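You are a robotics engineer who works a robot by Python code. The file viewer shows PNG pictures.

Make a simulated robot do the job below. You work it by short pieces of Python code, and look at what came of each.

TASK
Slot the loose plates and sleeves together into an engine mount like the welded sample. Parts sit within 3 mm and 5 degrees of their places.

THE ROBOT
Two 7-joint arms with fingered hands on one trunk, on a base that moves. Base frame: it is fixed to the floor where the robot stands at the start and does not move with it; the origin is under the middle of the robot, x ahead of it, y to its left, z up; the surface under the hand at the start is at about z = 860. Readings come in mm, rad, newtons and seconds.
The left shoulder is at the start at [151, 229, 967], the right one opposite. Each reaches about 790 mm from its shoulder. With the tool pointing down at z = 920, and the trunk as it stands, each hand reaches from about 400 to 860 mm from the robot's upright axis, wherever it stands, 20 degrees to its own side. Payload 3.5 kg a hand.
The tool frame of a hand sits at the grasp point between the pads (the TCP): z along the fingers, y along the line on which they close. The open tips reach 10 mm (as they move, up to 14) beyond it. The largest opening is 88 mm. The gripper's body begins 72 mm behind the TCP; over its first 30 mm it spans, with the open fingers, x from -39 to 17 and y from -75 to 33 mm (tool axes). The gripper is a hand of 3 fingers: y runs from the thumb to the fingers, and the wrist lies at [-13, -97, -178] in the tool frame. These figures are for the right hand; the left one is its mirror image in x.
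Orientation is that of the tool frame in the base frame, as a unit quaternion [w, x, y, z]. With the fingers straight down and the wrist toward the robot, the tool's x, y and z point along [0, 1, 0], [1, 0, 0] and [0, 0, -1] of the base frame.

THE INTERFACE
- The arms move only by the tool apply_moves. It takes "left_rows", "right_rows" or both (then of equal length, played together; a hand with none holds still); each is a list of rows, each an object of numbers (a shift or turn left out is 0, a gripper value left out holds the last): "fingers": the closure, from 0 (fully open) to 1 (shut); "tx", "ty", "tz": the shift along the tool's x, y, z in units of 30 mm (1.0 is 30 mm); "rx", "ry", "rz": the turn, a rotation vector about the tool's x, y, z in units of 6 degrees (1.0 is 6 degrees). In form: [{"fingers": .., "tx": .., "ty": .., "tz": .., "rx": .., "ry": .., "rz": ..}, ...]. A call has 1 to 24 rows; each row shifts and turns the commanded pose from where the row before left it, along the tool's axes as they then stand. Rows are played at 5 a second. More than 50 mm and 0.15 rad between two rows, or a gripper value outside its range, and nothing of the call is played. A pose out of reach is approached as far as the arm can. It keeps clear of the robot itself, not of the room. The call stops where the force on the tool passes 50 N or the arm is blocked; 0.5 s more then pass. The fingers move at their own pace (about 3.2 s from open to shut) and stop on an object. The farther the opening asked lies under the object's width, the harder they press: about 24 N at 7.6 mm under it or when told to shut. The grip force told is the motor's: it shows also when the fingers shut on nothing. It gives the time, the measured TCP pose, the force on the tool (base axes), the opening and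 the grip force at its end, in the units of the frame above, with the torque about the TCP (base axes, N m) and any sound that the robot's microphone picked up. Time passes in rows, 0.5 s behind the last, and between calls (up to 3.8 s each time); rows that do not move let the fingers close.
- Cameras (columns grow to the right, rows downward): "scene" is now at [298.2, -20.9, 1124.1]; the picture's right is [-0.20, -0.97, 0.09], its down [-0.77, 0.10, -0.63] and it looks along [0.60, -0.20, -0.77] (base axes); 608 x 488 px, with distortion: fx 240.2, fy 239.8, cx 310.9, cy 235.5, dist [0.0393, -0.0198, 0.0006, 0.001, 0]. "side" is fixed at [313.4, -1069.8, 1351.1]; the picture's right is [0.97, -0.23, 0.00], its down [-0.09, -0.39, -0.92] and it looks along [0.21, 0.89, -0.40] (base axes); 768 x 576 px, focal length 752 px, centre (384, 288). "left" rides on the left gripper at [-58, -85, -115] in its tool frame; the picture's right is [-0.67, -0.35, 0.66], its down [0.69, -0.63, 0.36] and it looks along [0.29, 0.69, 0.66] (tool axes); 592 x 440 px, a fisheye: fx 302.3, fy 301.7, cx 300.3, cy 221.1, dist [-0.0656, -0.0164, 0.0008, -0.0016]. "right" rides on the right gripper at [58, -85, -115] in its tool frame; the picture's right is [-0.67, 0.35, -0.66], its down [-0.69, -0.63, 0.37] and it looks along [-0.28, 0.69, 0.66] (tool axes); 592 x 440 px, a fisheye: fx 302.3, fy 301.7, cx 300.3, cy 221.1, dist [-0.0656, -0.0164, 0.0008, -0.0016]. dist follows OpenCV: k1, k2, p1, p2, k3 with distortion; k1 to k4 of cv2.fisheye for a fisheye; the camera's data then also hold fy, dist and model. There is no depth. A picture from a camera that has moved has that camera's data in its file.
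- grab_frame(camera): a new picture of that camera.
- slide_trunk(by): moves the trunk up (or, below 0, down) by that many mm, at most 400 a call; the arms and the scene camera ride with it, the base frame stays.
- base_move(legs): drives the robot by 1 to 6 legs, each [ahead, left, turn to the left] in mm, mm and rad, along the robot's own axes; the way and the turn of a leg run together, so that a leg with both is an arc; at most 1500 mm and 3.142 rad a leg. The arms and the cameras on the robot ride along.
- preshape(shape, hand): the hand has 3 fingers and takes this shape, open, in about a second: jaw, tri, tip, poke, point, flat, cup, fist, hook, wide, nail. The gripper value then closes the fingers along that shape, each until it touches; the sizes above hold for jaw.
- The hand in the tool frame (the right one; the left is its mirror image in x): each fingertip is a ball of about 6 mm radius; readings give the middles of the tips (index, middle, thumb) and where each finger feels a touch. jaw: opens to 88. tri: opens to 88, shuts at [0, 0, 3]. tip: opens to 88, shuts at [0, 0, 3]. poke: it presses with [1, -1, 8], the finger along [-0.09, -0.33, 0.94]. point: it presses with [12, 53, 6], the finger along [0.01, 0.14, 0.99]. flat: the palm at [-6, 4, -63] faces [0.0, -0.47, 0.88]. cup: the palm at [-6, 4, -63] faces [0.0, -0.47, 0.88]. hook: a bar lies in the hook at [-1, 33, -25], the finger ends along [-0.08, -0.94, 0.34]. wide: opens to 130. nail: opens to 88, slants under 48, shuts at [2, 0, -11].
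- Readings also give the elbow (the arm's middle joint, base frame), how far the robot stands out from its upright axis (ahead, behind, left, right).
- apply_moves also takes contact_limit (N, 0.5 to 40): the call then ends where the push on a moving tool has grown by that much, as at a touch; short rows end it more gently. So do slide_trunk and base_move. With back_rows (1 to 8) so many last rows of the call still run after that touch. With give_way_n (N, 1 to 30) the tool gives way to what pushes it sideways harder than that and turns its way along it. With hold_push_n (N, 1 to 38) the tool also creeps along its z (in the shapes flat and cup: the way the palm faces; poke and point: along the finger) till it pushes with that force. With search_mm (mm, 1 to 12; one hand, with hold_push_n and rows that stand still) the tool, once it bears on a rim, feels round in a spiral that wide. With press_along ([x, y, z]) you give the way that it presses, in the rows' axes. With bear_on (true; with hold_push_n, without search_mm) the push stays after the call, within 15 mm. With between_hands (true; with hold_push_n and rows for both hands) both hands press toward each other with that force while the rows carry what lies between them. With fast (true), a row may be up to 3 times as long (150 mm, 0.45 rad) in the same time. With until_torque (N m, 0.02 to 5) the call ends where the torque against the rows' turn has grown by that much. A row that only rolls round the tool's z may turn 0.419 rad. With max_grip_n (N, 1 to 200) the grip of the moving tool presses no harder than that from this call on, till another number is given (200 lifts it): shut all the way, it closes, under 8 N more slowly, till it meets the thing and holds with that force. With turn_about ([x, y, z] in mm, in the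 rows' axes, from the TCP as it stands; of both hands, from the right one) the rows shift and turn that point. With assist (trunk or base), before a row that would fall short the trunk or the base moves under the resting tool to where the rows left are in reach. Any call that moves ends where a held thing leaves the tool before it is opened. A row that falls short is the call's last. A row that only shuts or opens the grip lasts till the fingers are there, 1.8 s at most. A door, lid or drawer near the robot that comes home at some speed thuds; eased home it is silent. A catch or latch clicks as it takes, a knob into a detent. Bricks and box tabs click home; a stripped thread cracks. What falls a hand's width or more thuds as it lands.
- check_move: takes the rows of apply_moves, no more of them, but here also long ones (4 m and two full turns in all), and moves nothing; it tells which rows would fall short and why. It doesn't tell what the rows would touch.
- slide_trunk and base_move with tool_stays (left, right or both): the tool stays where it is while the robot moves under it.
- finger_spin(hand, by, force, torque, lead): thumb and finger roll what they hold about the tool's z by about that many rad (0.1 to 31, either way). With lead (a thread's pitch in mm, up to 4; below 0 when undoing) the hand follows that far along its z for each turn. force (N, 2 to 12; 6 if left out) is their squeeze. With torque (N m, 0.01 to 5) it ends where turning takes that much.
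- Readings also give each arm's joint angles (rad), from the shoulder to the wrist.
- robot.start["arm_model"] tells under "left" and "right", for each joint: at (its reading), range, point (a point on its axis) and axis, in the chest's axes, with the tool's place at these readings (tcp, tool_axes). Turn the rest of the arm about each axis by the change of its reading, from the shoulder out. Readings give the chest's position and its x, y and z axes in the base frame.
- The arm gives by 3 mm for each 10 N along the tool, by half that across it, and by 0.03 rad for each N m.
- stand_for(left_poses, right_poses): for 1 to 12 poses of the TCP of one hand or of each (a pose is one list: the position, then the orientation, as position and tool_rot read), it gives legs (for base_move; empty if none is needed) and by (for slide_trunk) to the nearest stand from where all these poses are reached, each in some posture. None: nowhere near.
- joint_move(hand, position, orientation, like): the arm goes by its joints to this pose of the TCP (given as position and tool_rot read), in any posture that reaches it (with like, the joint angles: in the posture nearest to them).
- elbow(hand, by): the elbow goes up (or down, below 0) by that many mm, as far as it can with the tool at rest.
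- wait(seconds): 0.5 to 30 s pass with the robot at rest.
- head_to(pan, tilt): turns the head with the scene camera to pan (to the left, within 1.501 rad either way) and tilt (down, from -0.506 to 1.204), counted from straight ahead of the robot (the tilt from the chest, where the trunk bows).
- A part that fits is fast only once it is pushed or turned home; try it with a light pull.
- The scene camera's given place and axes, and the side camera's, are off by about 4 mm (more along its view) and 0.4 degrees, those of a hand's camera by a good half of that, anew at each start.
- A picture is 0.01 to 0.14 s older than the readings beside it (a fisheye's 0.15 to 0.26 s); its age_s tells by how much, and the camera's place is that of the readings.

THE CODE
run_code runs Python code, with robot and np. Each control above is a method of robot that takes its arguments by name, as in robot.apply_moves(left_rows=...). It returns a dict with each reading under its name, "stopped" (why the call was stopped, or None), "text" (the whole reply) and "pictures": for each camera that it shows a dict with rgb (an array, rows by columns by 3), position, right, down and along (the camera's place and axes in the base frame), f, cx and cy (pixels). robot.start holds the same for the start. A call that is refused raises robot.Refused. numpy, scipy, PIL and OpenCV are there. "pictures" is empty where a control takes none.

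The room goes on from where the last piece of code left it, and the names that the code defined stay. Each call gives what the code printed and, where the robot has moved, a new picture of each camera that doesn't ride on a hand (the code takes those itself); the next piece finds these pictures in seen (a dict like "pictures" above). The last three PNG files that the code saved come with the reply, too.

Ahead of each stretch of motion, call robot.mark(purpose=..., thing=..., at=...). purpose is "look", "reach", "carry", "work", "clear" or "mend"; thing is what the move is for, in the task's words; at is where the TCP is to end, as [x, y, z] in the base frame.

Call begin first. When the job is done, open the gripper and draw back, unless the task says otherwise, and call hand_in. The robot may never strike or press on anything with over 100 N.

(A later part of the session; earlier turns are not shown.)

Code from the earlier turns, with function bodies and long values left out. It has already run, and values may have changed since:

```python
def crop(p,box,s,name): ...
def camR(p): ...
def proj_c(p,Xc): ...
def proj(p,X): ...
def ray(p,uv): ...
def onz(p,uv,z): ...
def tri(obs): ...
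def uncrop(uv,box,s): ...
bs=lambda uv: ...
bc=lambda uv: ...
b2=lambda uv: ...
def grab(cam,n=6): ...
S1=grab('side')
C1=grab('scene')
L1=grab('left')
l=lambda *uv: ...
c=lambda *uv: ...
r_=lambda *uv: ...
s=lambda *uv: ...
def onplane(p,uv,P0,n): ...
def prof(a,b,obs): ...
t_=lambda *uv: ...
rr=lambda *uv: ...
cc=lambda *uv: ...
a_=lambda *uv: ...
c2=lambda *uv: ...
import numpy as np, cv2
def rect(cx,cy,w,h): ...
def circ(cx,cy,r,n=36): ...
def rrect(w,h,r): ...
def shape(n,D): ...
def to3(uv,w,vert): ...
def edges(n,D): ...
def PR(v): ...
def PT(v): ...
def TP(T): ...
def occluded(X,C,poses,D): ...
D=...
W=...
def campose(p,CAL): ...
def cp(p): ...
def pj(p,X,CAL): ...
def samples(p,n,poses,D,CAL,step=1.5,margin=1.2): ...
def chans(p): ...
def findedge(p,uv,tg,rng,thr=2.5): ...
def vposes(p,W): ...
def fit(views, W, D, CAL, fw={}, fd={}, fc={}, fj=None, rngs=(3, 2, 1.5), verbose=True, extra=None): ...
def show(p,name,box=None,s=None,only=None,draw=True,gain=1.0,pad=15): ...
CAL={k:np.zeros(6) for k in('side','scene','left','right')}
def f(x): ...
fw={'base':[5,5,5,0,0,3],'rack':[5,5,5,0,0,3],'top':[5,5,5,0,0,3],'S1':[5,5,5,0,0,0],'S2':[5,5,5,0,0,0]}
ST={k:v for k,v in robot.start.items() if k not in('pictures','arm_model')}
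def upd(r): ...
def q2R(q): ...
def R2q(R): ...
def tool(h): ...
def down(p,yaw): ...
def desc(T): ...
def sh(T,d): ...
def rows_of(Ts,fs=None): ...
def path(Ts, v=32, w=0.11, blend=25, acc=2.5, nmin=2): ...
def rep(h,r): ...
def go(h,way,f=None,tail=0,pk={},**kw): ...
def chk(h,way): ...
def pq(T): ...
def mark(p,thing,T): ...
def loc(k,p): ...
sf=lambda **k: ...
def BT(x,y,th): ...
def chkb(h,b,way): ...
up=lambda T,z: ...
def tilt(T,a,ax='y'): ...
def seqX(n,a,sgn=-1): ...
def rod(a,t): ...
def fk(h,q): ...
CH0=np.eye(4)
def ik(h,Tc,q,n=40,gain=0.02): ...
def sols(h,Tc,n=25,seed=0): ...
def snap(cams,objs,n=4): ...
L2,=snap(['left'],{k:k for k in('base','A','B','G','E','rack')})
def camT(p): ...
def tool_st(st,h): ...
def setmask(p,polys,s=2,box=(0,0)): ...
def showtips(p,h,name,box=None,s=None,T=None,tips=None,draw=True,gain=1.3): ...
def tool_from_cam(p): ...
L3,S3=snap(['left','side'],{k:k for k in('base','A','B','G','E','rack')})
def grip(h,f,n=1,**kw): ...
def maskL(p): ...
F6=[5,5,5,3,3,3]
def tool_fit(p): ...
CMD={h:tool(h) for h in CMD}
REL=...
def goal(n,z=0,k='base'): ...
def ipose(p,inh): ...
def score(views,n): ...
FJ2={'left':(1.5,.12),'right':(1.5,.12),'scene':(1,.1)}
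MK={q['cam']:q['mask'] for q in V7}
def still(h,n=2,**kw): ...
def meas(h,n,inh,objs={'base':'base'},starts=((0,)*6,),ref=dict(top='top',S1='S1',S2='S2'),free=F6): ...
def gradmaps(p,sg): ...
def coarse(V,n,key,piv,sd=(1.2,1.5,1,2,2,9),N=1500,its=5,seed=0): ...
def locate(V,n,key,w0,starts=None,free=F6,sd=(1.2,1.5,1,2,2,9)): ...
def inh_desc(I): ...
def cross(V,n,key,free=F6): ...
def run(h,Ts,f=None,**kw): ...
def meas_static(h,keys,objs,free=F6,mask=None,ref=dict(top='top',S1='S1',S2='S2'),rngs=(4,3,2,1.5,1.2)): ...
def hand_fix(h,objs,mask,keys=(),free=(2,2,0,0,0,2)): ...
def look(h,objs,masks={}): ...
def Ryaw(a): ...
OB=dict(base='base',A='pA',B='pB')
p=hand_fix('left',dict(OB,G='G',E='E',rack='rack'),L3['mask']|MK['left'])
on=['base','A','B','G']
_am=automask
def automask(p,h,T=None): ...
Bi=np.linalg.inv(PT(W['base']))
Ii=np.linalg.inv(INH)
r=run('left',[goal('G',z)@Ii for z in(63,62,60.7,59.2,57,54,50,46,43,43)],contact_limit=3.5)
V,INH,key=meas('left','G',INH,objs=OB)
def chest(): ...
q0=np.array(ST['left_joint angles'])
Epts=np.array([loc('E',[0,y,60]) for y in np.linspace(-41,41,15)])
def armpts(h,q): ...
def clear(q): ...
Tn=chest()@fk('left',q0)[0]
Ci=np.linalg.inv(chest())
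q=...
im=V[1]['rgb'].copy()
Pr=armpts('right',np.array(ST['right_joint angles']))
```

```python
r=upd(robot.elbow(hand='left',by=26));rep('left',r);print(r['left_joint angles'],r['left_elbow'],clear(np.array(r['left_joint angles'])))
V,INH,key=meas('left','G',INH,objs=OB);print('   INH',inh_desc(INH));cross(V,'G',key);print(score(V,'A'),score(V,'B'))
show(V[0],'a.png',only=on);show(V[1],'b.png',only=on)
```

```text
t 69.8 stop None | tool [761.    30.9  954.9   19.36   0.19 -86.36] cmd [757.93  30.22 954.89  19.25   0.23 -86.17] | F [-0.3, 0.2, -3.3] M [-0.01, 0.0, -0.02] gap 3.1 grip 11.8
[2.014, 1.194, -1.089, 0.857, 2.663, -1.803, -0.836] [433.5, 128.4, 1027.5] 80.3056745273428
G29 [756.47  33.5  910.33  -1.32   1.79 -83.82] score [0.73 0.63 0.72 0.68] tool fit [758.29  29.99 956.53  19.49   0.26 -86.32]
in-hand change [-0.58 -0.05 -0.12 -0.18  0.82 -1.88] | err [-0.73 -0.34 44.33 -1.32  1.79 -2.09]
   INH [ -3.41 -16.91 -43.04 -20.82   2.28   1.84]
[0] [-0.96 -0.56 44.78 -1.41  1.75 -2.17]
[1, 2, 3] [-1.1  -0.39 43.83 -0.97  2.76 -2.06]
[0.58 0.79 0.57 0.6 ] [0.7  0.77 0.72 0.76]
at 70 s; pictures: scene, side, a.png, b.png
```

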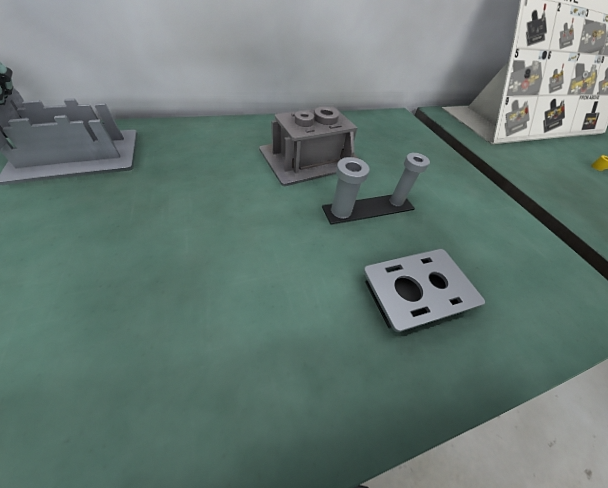

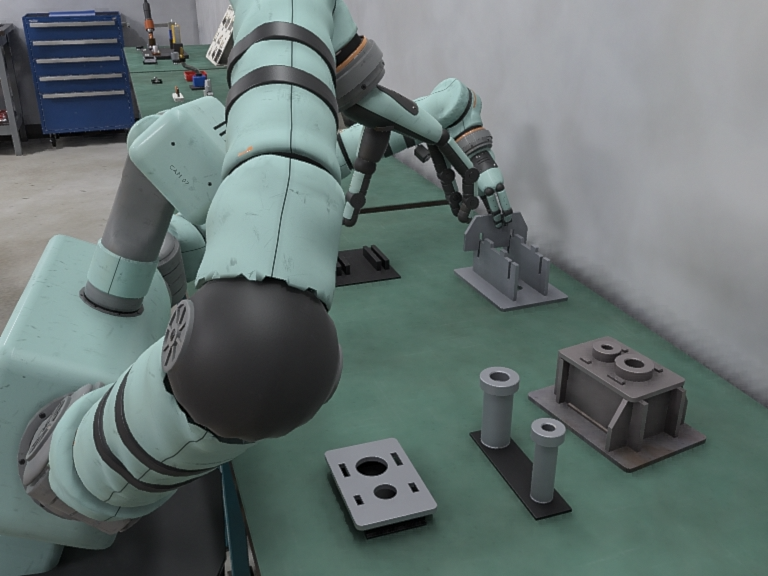

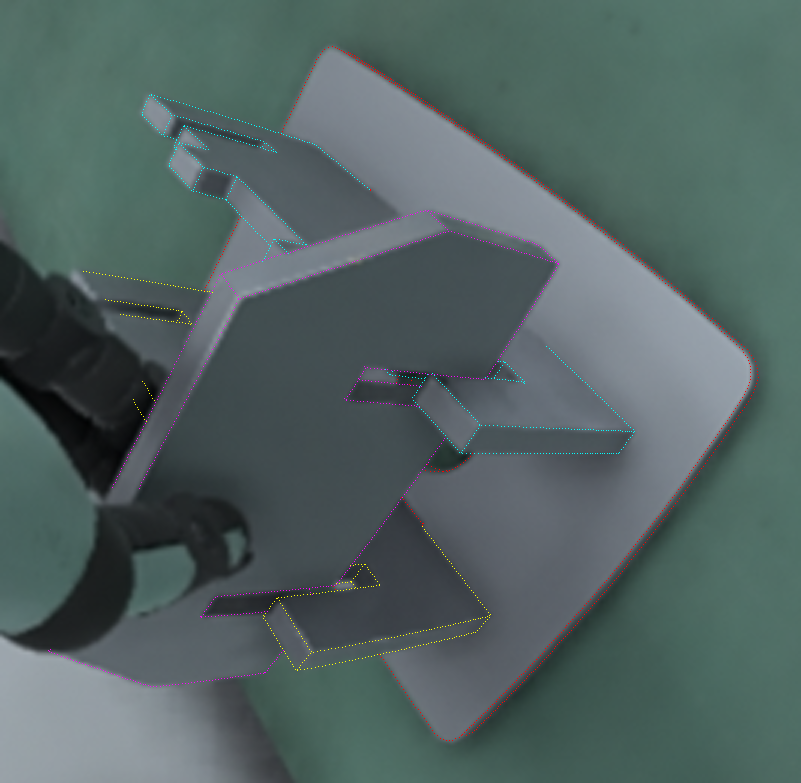

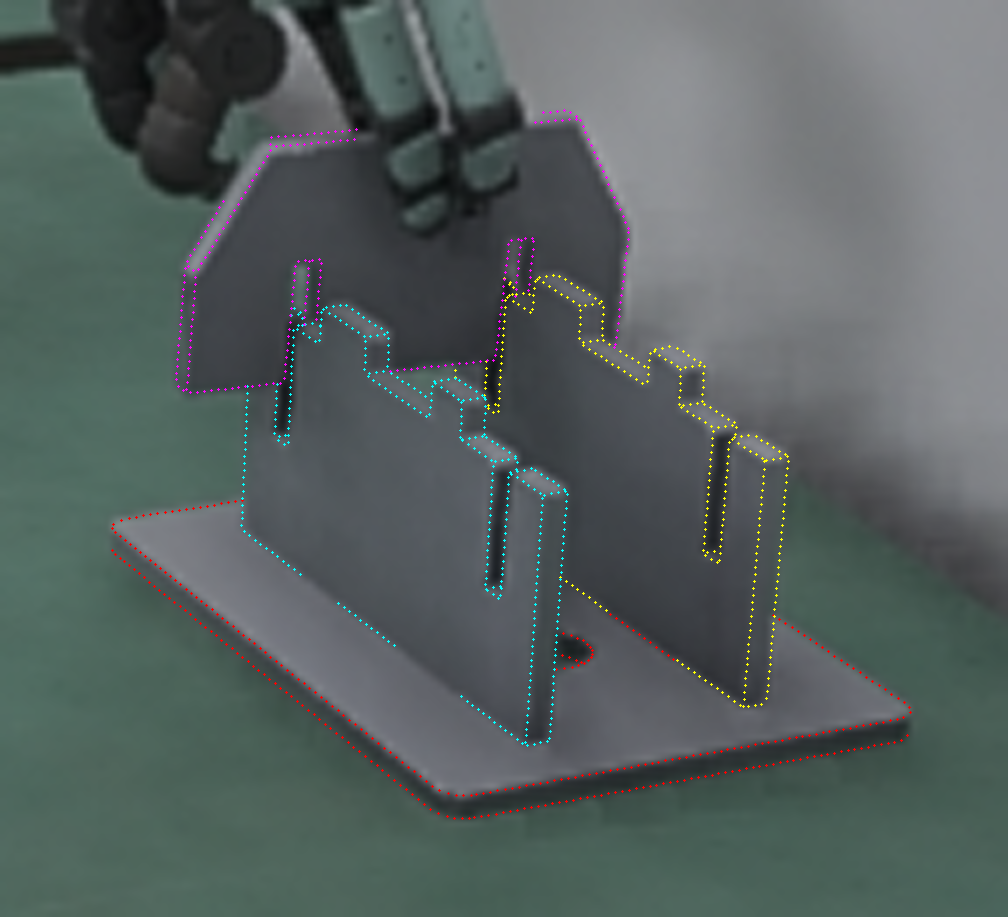

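```python
CMD['left']=tool_fit(V[0]);Ii=np.linalg.inv(INH)
r=run('left',[goal('G',z)@Ii for z in(42,39,36,33.5,31.5,29.5,27.5,25,22,22,22)],contact_limit=4);print(r['left_elbow'],clear(np.array(r['left_joint angles'])))
V,INH,key=meas('left','G',INH,objs=OB);print('   INH',inh_desc(INH));cross(V,'G',key);print(score(V,'A'),score(V,'B'))
show(V[0],'a.png',only=on);show(V[1],'b.png',only=on)
```

```text
t 72.1 stop None | tool [758.7   31.8  932.5   20.8   -1.77 -84.15] cmd [757.59  30.66 934.31  20.89  -1.47 -84.26] | F [0.7, 0.2, -2.6] M [-0.03, 0.0, 0.0] gap 3.2 grip 12.1
[[-4.1, 5.1, 3.2], [9.4, 5.9, 2.6], [1.1, -8.1, 1.8]] [0.3, -0.73, -2.46] []
[422.7, 149.1, 1015.8] 72.19152696933327
G30 [757.1   32.44 887.18   1.06  -0.67 -81.89] score [0.76 0.66 0.54 0.58] tool fit [757.    30.6  933.17  20.8   -1.65 -84.24]
in-hand change [ 0.3   0.8   0.33  1.16 -0.5  -0.18] | err [ 0.4   0.12 21.18  1.06 -0.67 -0.16]
   INH [ -3.14 -16.03 -43.02 -19.66   1.75   1.85]
[0] [ 0.56  0.33 20.97  1.22 -0.65 -0.04]
[1, 2, 3] [-0.   -0.08 20.95  0.36 -0.27 -0.08]
[0.63 0.78 0.59 0.67] [0.7  0.79 0.73 0.77]
at 72 s; pictures: scene, side, a.png, b.png
```

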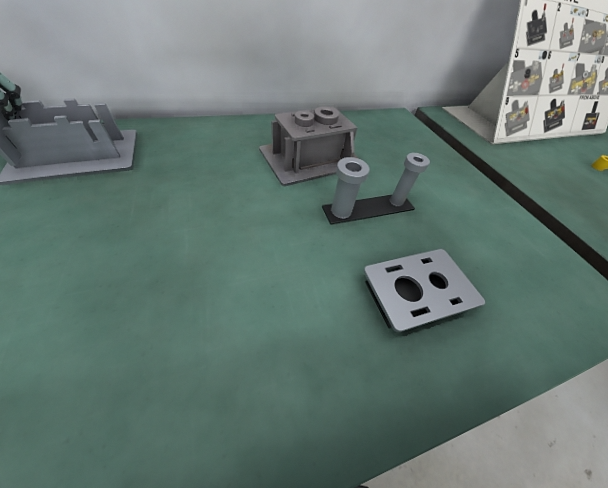

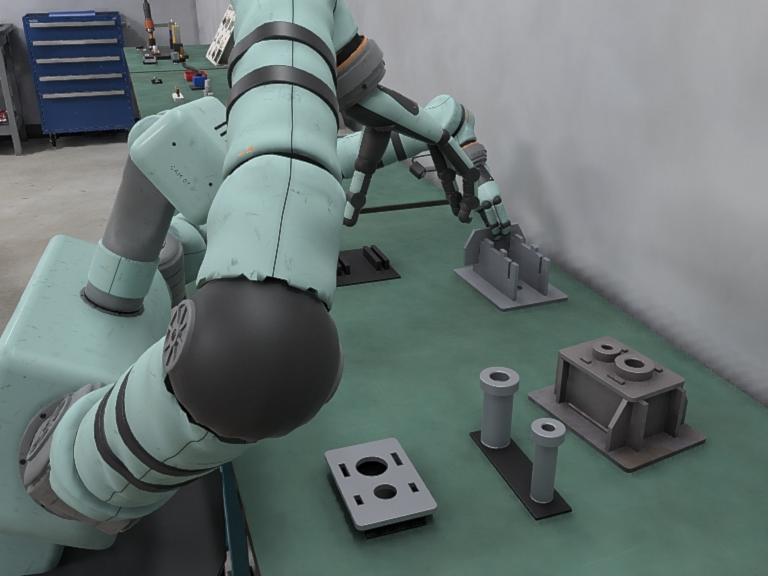

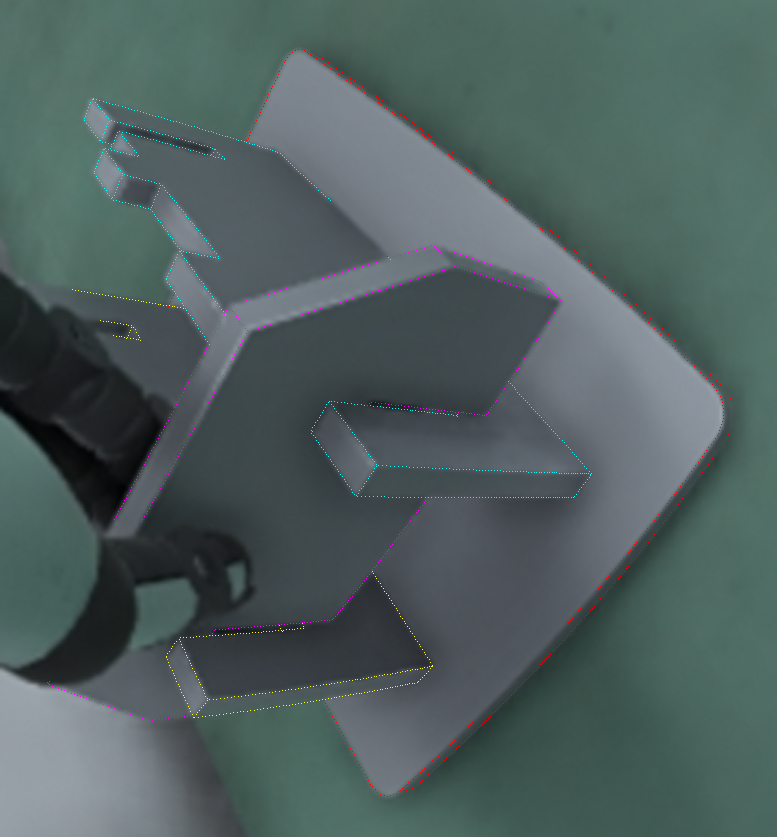

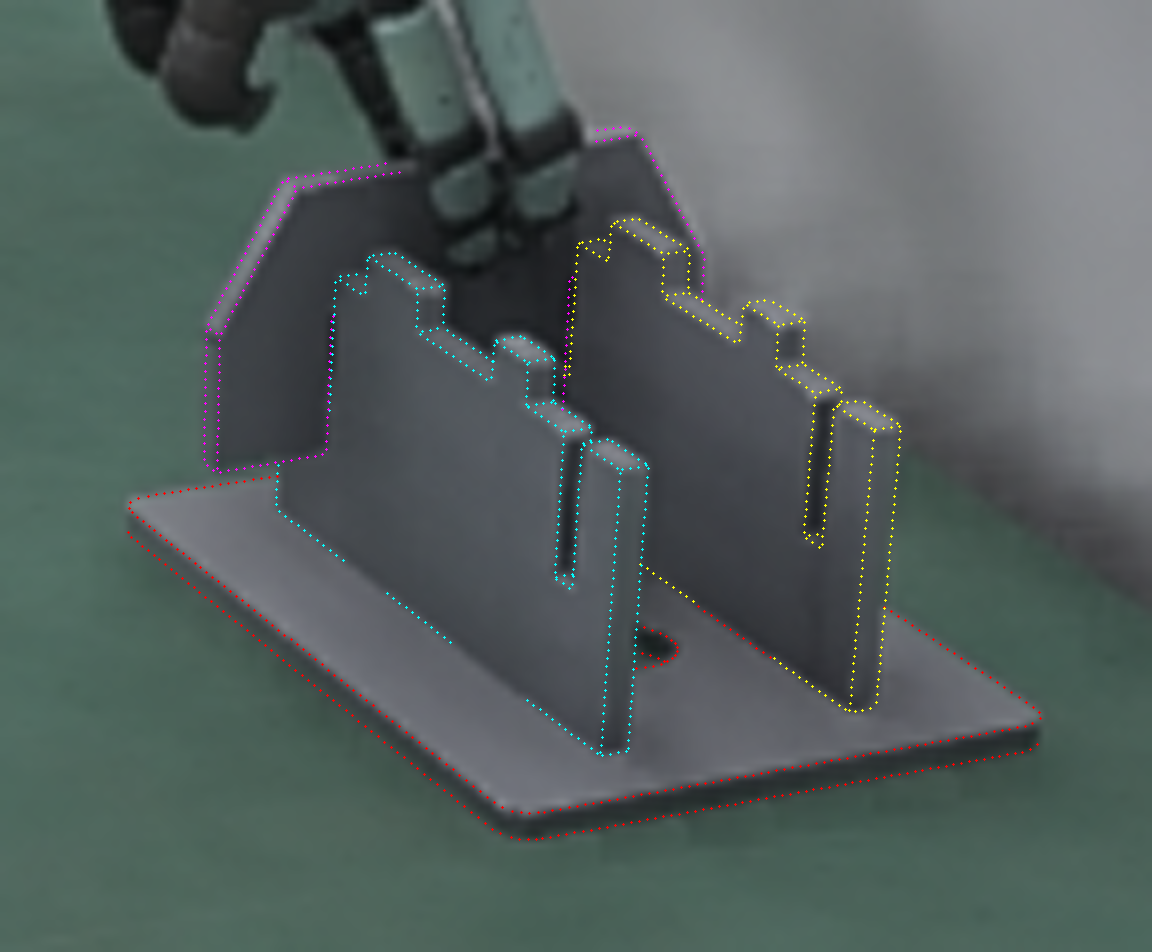

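```python
CMD['left']=tool_fit(V[0]);T0=sh(CMD['left'],[.5,0,0])
r=run('left',[up(T0,-z) for z in(3,7,11,15,18,20,21.5,22.6,22.6,22.6)],contact_limit=6);print(r['left_elbow'],clear(np.array(r['left_joint angles'])))
V,INH,key=meas('left','G',INH,objs=OB);print('   INH',inh_desc(INH));cross(V,'G',key);print(score(V,'A'),score(V,'B'))
show(V[0],'a.png',only=on);show(V[1],'b.png',only=on)
```

```text
t 74.3 stop None | tool [759.6   31.   910.8   20.8   -1.77 -84.15] cmd [757.5   30.6  910.57  20.8   -1.65 -84.24] | F [0.7, 0.2, 0.7] M [0.05, 0.0, -0.02] gap 3.4 grip 12.0
[[-4.1, 5.1, 3.2], [8.5, 4.9, 3.0], [0.6, -8.4, 2.8]] [0.87, 0.56, 0.25] []
[417.2, 154.6, 1003.0] 65.44962857675887
G31 [756.5   32.24 866.4    0.35  -0.75 -81.83] score [0.77 0.65 0.7  0.58] tool fit [757.47  29.75 911.46  20.8   -1.69 -84.25]
in-hand change [-0.82 -0.95  0.96 -0.71 -0.03  0.08] | err [ 0.52 -0.5   0.41  0.35 -0.75 -0.09]
   INH [ -3.9  -16.63 -41.78 -20.37   1.75   1.93]
[0] [ 0.69 -0.36  0.22  0.43 -0.82 -0.05]
[1, 2, 3] [ 0.19 -0.13  0.4   0.13  0.38 -0.48]
[0.18 0.79 0.57 0.67] [0.66 0.78 0.74 0.76]
at 74 s; pictures: scene, side, a.png, b.png
```

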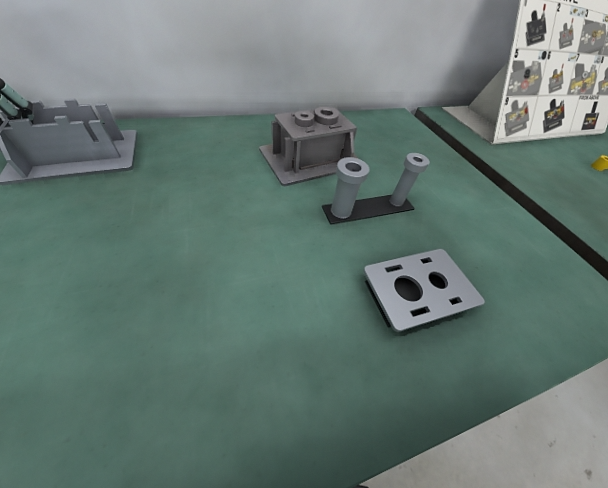

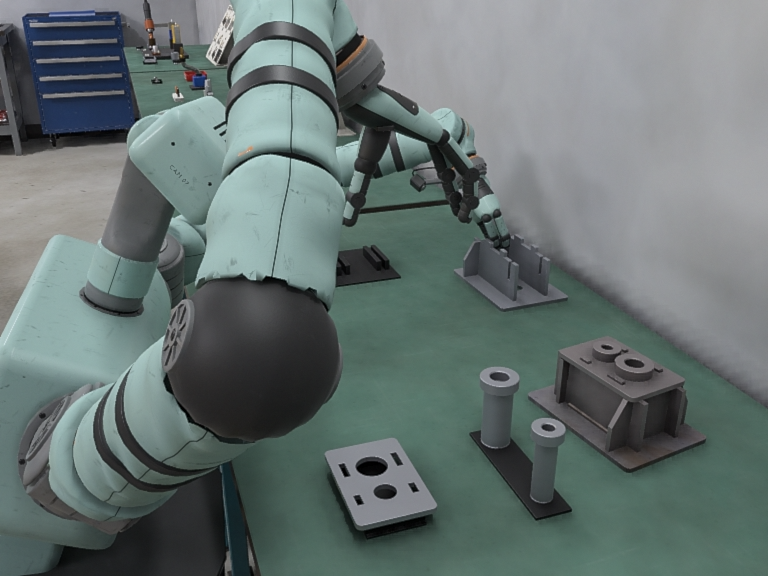

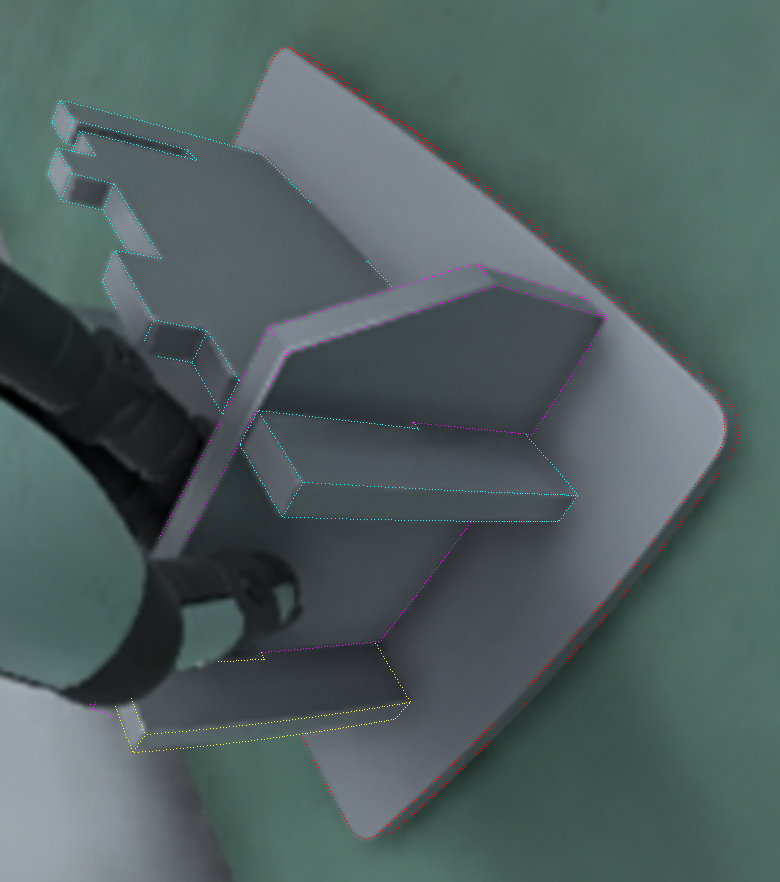

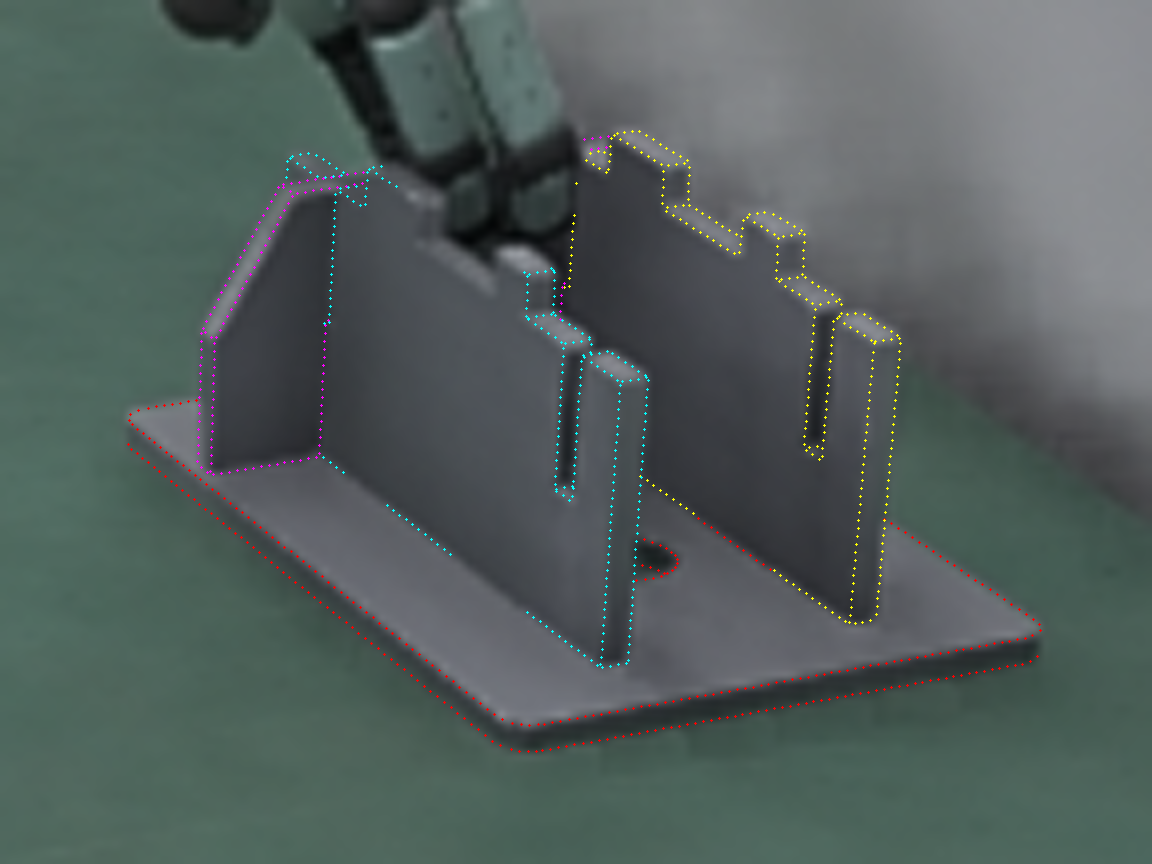

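```python
mark('clear','gusset plate',up(CMD['left'],60))
r=grip('left',0.74,1)
W['pG']=TP(goal('G',.3));OB['G']='pG'
MKo=dict(MK,left=L3['mask']|MK['left'])
V=meas_static('left',['pA','pB','pG'],OB,mask=MKo)
CMD['left']=tool_fit(V[0])
gE=tilt(down(loc('E',[2.6,1.5,48]),W['E'][5]),18)
for b in[(-40,-281,0),(-60,-281,0),(-80,-281,0),(-60,-330,0),(-30,-300,.15),(0,-330,.25)]:
    Ci=np.linalg.inv(BT(*b)@CH0);q,e,m,s_,_=ik('left',Ci@gE,[1.97, 2.128, -1.148, 2.391, 1.927, -1.754, 1.304],gain=0.002);print(b,q,round(e,1),m.min().round(2),chkb('left',b,[up(gE,60),gE]))
I=np.linalg.inv(gE)@PT(W['E'])
for b in[(45,-281,0),(55,-300,0),(50,-250,0)]:
  for dy in(-8,0,10):
    pl=goal('E')@np.linalg.inv(Ryaw(-dy)@I);Ci=np.linalg.inv(BT(*b)@CH0);q,e,m,s_,_=ik('left',Ci@up(pl,76),ST['left_joint angles'],gain=0.002);print(b,dy,q,round(e,1))
```

```text
t 75.7 stop None | tool [760.2   30.7  911.7   20.8   -1.64 -84.24] cmd [757.5   30.6  910.57  20.8   -1.65 -84.24] | F [0.0, 0.8, -0.6] M [-0.02, 0.04, -0.02] gap 22.7 grip 0.1
A [791.79 -13.06 866.19  -0.35  -0.22   7.97] [0.74 0.77 0.55 0.67] ('err', array([-0.09, -0.17,  0.19, -0.35, -0.22, -0.3 ]))
B [736.21 -20.58 866.42   0.08  -0.24   8.28] [0.68 0.81 0.76 0.72] ('err', array([-0.18,  0.38,  0.42,  0.08, -0.24,  0.01]))
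G [756.33  32.09 866.25   0.13  -0.38 -81.88] [0.79 0.71 0.72 0.65] ('err', array([ 0.64, -0.69,  0.25,  0.13, -0.38, -0.15]))
tool fit [757.47  29.39 910.86  20.7   -1.55 -84.27]
(-40, -281, 0) [ 1.98  2.29 -1.09  2.51  2.04 -1.72  1.31] 11.5 0.0 every row is in reach
(-60, -281, 0) [ 1.96  2.21 -1.09  2.49  2.   -1.73  1.34] 0.0 0.03 every row is in reach
(-80, -281, 0) [ 1.93  2.14 -1.09  2.43  1.97 -1.74  1.35] 0.0 0.08 every row is in reach
(-60, -330, 0) [ 1.98  2.33 -1.21  2.4   1.93 -1.58  1.08] 0.0 0.12 every row is in reach
(-30, -300, 0.15) [ 1.95  2.04 -1.05  2.47  1.99 -1.74  1.35] 0.0 0.04 every row is in reach
(0, -330, 0.25) [ 1.96  2.02 -1.07  2.45  1.97 -1.67  1.24] 0.0 0.06 every row is in reach
(45, -281, 0) -8 [ 2.08  1.06 -1.04  0.97  2.4  -1.62 -0.46] 0.0
(45, -281, 0) 0 [ 2.09  0.99 -0.98  0.84  2.46 -1.78 -0.56] 0.0
(45, -281, 0) 10 [ 2.13  0.88 -0.92  0.63  2.51 -2.   -0.68] 0.0
(55, -300, 0) -8 [ 2.06  1.13 -1.02  1.03  2.42 -1.63 -0.46] 0.0
(55, -300, 0) 0 [ 2.07  1.06 -0.97  0.9   2.48 -1.79 -0.56] 0.0
(55, -300, 0) 10 [ 2.1   0.96 -0.93  0.72  2.55 -2.01 -0.66] 0.0
(50, -250, 0) -8 [ 2.1   1.04 -1.06  1.04  2.36 -1.56 -0.4 ] 0.0
(50, -250, 0) 0 [ 2.1   0.98 -1.02  0.92  2.43 -1.71 -0.51] 0.0
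(50, -250, 0) 10 [ 2.13  0.88 -0.95  0.74  2.5  -1.93 -0.63] 0.0
at 76 s; pictures: scene, side
```

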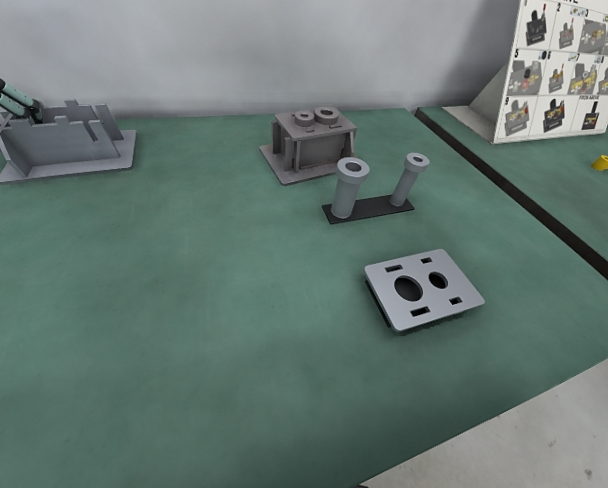

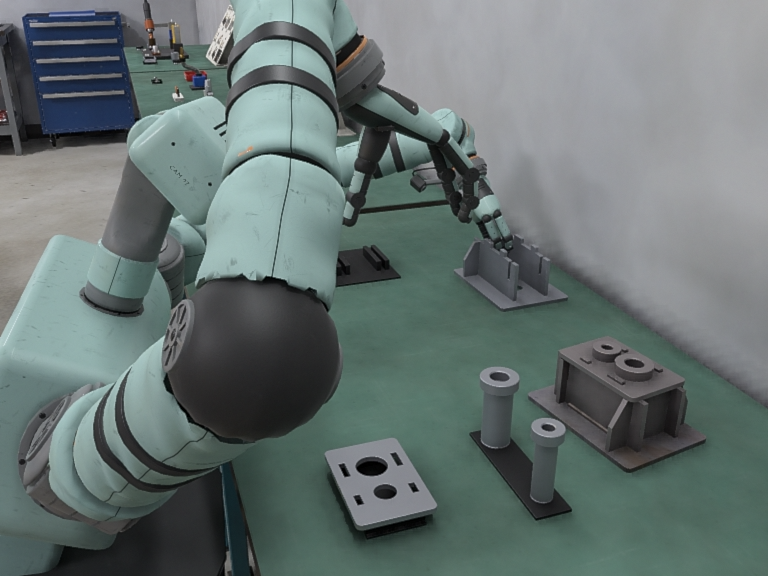

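```python
mark('reach','end plate',gE)
w1=up(CMD['left'],66);w2=sh(gE,[130,0,44])
Ts=path([CMD['left'],w1,w2],v=30,w=.115,blend=18);print(len(Ts),np.array([desc(T)[[0,1,2,5]] for T in Ts]).round().tolist())
t=robot.check_move(left_rows=rows_of(Ts))['text'];print(t);assert t.startswith('every')
r=go('left',[w1,w2],f=lambda n:[None]*5+[0.62]*(n-5),pk=dict(v=30,w=.115,blend=18));print(r['left_joint angles'],r['left_elbow'])
assert r['stopped'] is None and r['left_position'][2]>945
r=upd(robot.base_move(legs=[[-130,0,0]]));CMD={h:tool(h) for h in CMD};rep('left',r);print(r['robot x, y, heading'])
p=hand_fix('left',dict(OB,E='E',rack='rack'),L2['mask']);print(desc(gE))
show(p,'a.png',(150,0,592,440),2)
```

```text
19 [[757.0, 29.0, 911.0, -84.0], [757.0, 29.0, 919.0, -84.0], [757.0, 29.0, 939.0, -84.0], [756.0, 30.0, 969.0, -84.0], [738.0, 35.0, 975.0, -78.0], [720.0, 40.0, 974.0, -71.0], [701.0, 46.0, 972.0, -65.0], [682.0, 51.0, 971.0, -58.0], [663.0, 57.0, 969.0, -52.0], [645.0, 62.0, 968.0, -45.0], [626.0, 68.0, 966.0, -39.0], [607.0, 73.0, 965.0, -32.0], [588.0, 79.0, 963.0, -26.0], [570.0, 84.0, 962.0, -19.0], [551.0, 90.0, 960.0, -13.0], [532.0, 95.0, 959.0, -6.0], [513.0, 101.0, 957.0, 0.0], [501.0, 104.0, 956.0, 5.0], [497.0, 105.0, 956.0, 6.0]]
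every row is in reach
left fingertips at the last pose, as now bent (base frame): [[516.0, 105.0, 949.0], [514.0, 118.0, 953.0], [480.0, 106.0, 951.0]]
t 79.8 stop None | tool [498.3  107.9  954.2   17.99  -0.26   6.28] cmd [496.74 105.45 955.64  18.     0.     6.09] | F [0.9, -1.0, -0.4] M [-0.01, 0.0, 0.02] gap 32.6 grip 0.1
[2.016, 2.087, -1.012, 2.325, 2.14, -1.923, 1.356] [197.8, 236.9, 1048.7]
t 81.7 stop None | tool [370.3  107.6  952.9   18.    -0.24   6.2 ] cmd [370.3  107.6  952.9   18.    -0.24   6.2 ] | F [0.0, -0.1, 0.0] M [-0.02, 0.0, -0.03] gap 32.6 grip 0.0
[-84.8, -280.9, 0.001]
tool fit [368.74 107.   954.13  17.84  -0.47   5.94] cam [370.53 106.07 952.8   17.98  -0.26   6.01] {'base': array([0.9]), 'A': array([0.67]), 'B': array([0.62]), 'G': array([0.74]), 'E': array([0.81]), 'rack': array([0.68])}
[366.74 105.45 911.64  18.     0.     6.09]
at 82 s; pictures: scene, side, a.png
```

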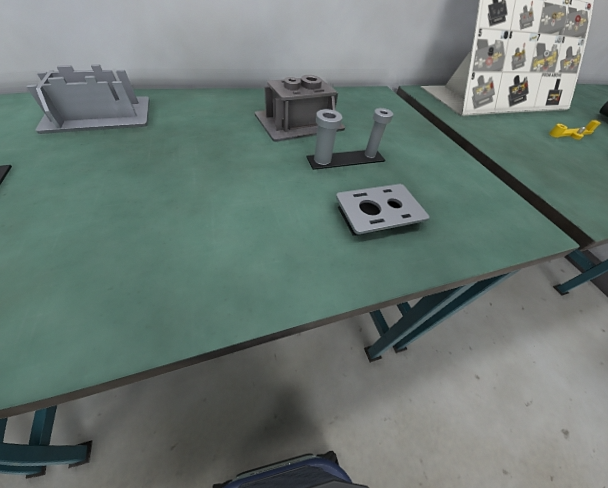

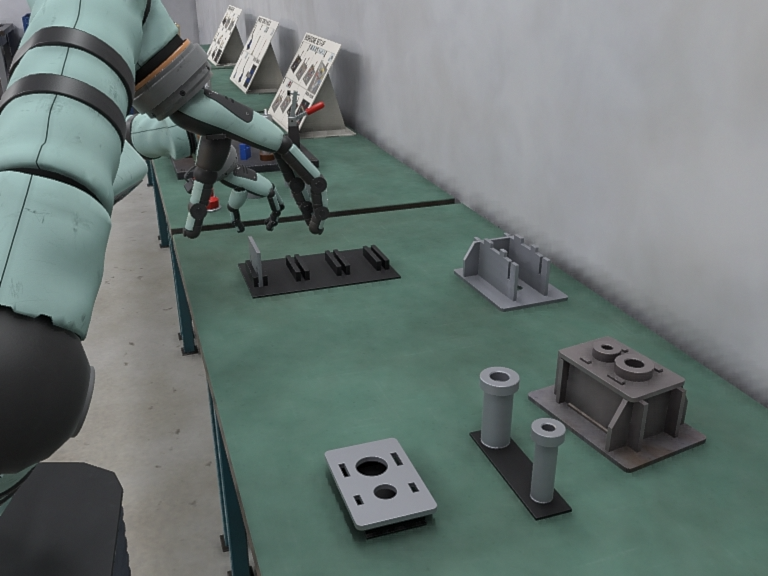

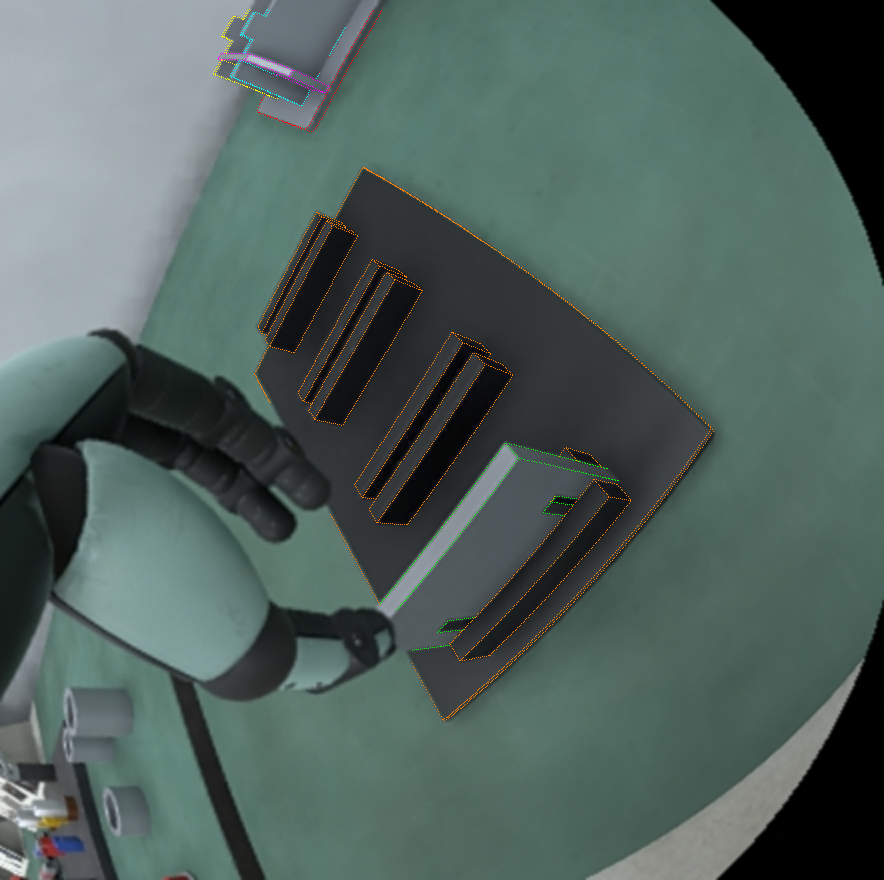

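```python
Cb,=snap(['scene'],dict(OB,top='top',S1='S1',S2='S2'));pE0=p
print('feet',onz(cp(Cb),[[80,455],[372,354]],0))
CMD['left']=tool_fit(p)
r=go('left',[up(gE,22),gE],f=0.74,pk=dict(v=16),tail=2);print(r['left_joint angles'])
p=hand_fix('left',dict(OB,E='E',rack='rack'),L3['mask']|MK['left']);print(desc(gE));pE1=p
e=tool_fit(p)[:3,3]-gE[:3,3];print(e)
if abs(e[0])<1.3 and abs(e[1])<2:
    CMD['left']=tool_fit(p)
    r=grip('left',1.0,2,max_grip_n=10);print(r['left_fingertips'],r.get('left_touch'),r.get('left_mean force'))
    p=hand_fix('left',dict(OB,E='E',rack='rack'),MK['left'])
show(p,'a.png',(150,0,592,440),2)
```

```text
feet [[ 281.95  333.89    0.  ]
 [ 394.32 -728.41    0.  ]]
t 83.1 stop None | tool [366.9  106.   910.7   18.27   0.3    6.29] cmd [366.74 105.45 911.64  18.     0.     6.09] | F [-0.5, 0.1, -0.6] M [-0.02, 0.01, 0.03] gap 22.9 grip 0.1
[1.948, 2.135, -1.094, 2.419, 1.984, -1.763, 1.346]
tool fit [368.   106.63 911.09  17.98   0.2    5.9 ] cam [368.19 106.5  910.2   18.21   0.26   6.05] {'base': array([0.86]), 'A': array([0.82]), 'B': array([0.65]), 'G': array([0.69]), 'E': array([0.73]), 'rack': array([0.63])}
[366.74 105.45 911.64  18.     0.     6.09]
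[ 1.25  1.18 -0.55]
t 84.9 stop None | tool [366.8  105.8  910.8   18.28   0.33   6.13] cmd [368.   106.63 911.09  17.98   0.2    5.9 ] | F [-0.2, -0.1, 0.1] M [0.04, 0.01, -0.01] gap 0.6 grip 9.8
[[-4.9, 5.9, 3.0], [8.6, 6.4, 3.7], [0.0, -8.2, 2.7]] [[-5.0, 2.6, 2.8], [8.4, 2.4, 3.6], [-0.2, -3.9, 2.4]] [-0.12, -0.3, 0.08]
tool fit [367.39 106.75 910.95  17.85   0.32   5.84] cam [368.06 106.22 910.27  18.2    0.27   6.  ] {'base': array([0.8]), 'A': array([0.82]), 'B': array([0.6]), 'G': array([0.71]), 'E': array([0.31]), 'rack': array([0.61])}
at 85 s; pictures: scene, side, a.png
```

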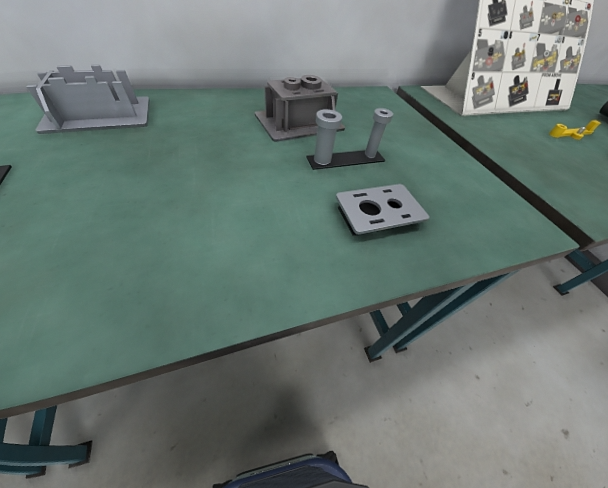

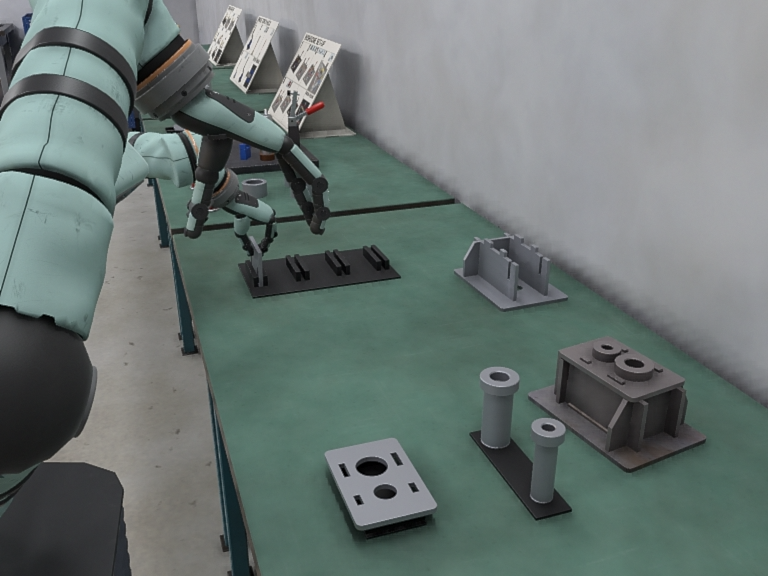

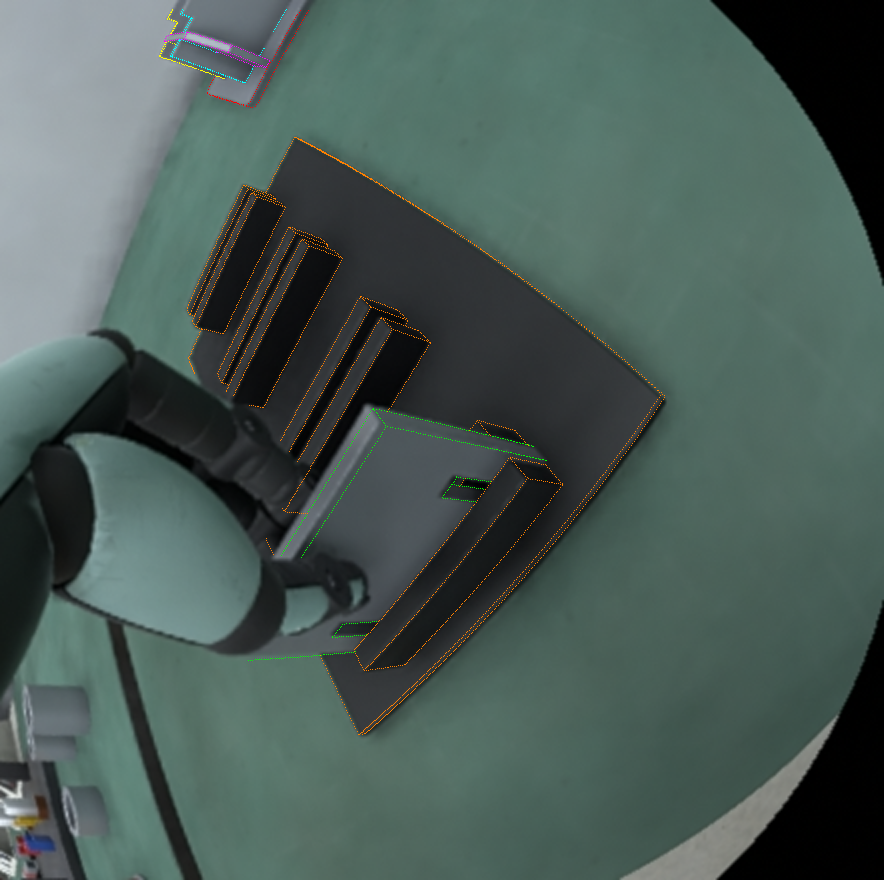

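```python
CMD['left']=tool_fit(p)
INH=np.linalg.inv(CMD['left'])@PT(W['E']+[1,0,0,0,0,0])
mark('carry','end plate',goal('E')@np.linalg.inv(INH))
r=go('left',[up(CMD['left'],44)],pk=dict(v=12));print(r['left_fingertips'],r.get('left_touch'))
assert r['stopped'] is None and r['left_grip_force']>8
r=upd(robot.base_move(legs=[[142,0,0]]));CMD={h:tool(h) for h in CMD};rep('left',r);print(r['robot x, y, heading'],r['left_fingertips'])
p,=snap(['left'],dict(OB,E='Eh',rack='rack'));p['mask']=MK['left']
INH=locate([p],'E','Eh',ipose(p,INH));print(inh_desc(INH))
show(p,'a.png',(150,0,592,440),2)
```

```text
t 86.4 stop None | tool [366.4  106.   955.    18.28   0.33   6.13] cmd [367.39 106.75 954.95  17.85   0.32   5.84] | F [-0.3, 0.1, -2.4] M [0.04, -0.02, -0.02] gap 0.7 grip 10.2
[[-4.9, 5.9, 3.0], [8.6, 6.4, 3.7], [0.0, -8.2, 2.7]] [[-4.6, 4.1, 2.5], [8.7, 2.6, 4.7], [0.5, -3.7, 2.9]]
t 88.4 stop None | tool [509.8  106.7  955.5   18.28   0.33   6.13] cmd [509.8  106.7  955.5   18.28   0.33   6.13] | F [-0.3, 0.4, -1.8] M [-0.01, -0.04, 0.01] gap 0.9 grip 10.0
[58.1, -277.2, 0.004] [[-4.9, 5.9, 3.0], [10.5, 5.1, 2.9], [-0.8, -8.1, 3.1]]
Eh [511.12 105.44 906.49   3.32  -0.73  11.54] score [0.76] tool fit [512.61 105.55 953.69  18.16   0.4    5.96]
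[ -1.16 -14.67 -44.87 -14.79   0.67   5.65]
at 88 s; pictures: scene, side, a.png
```

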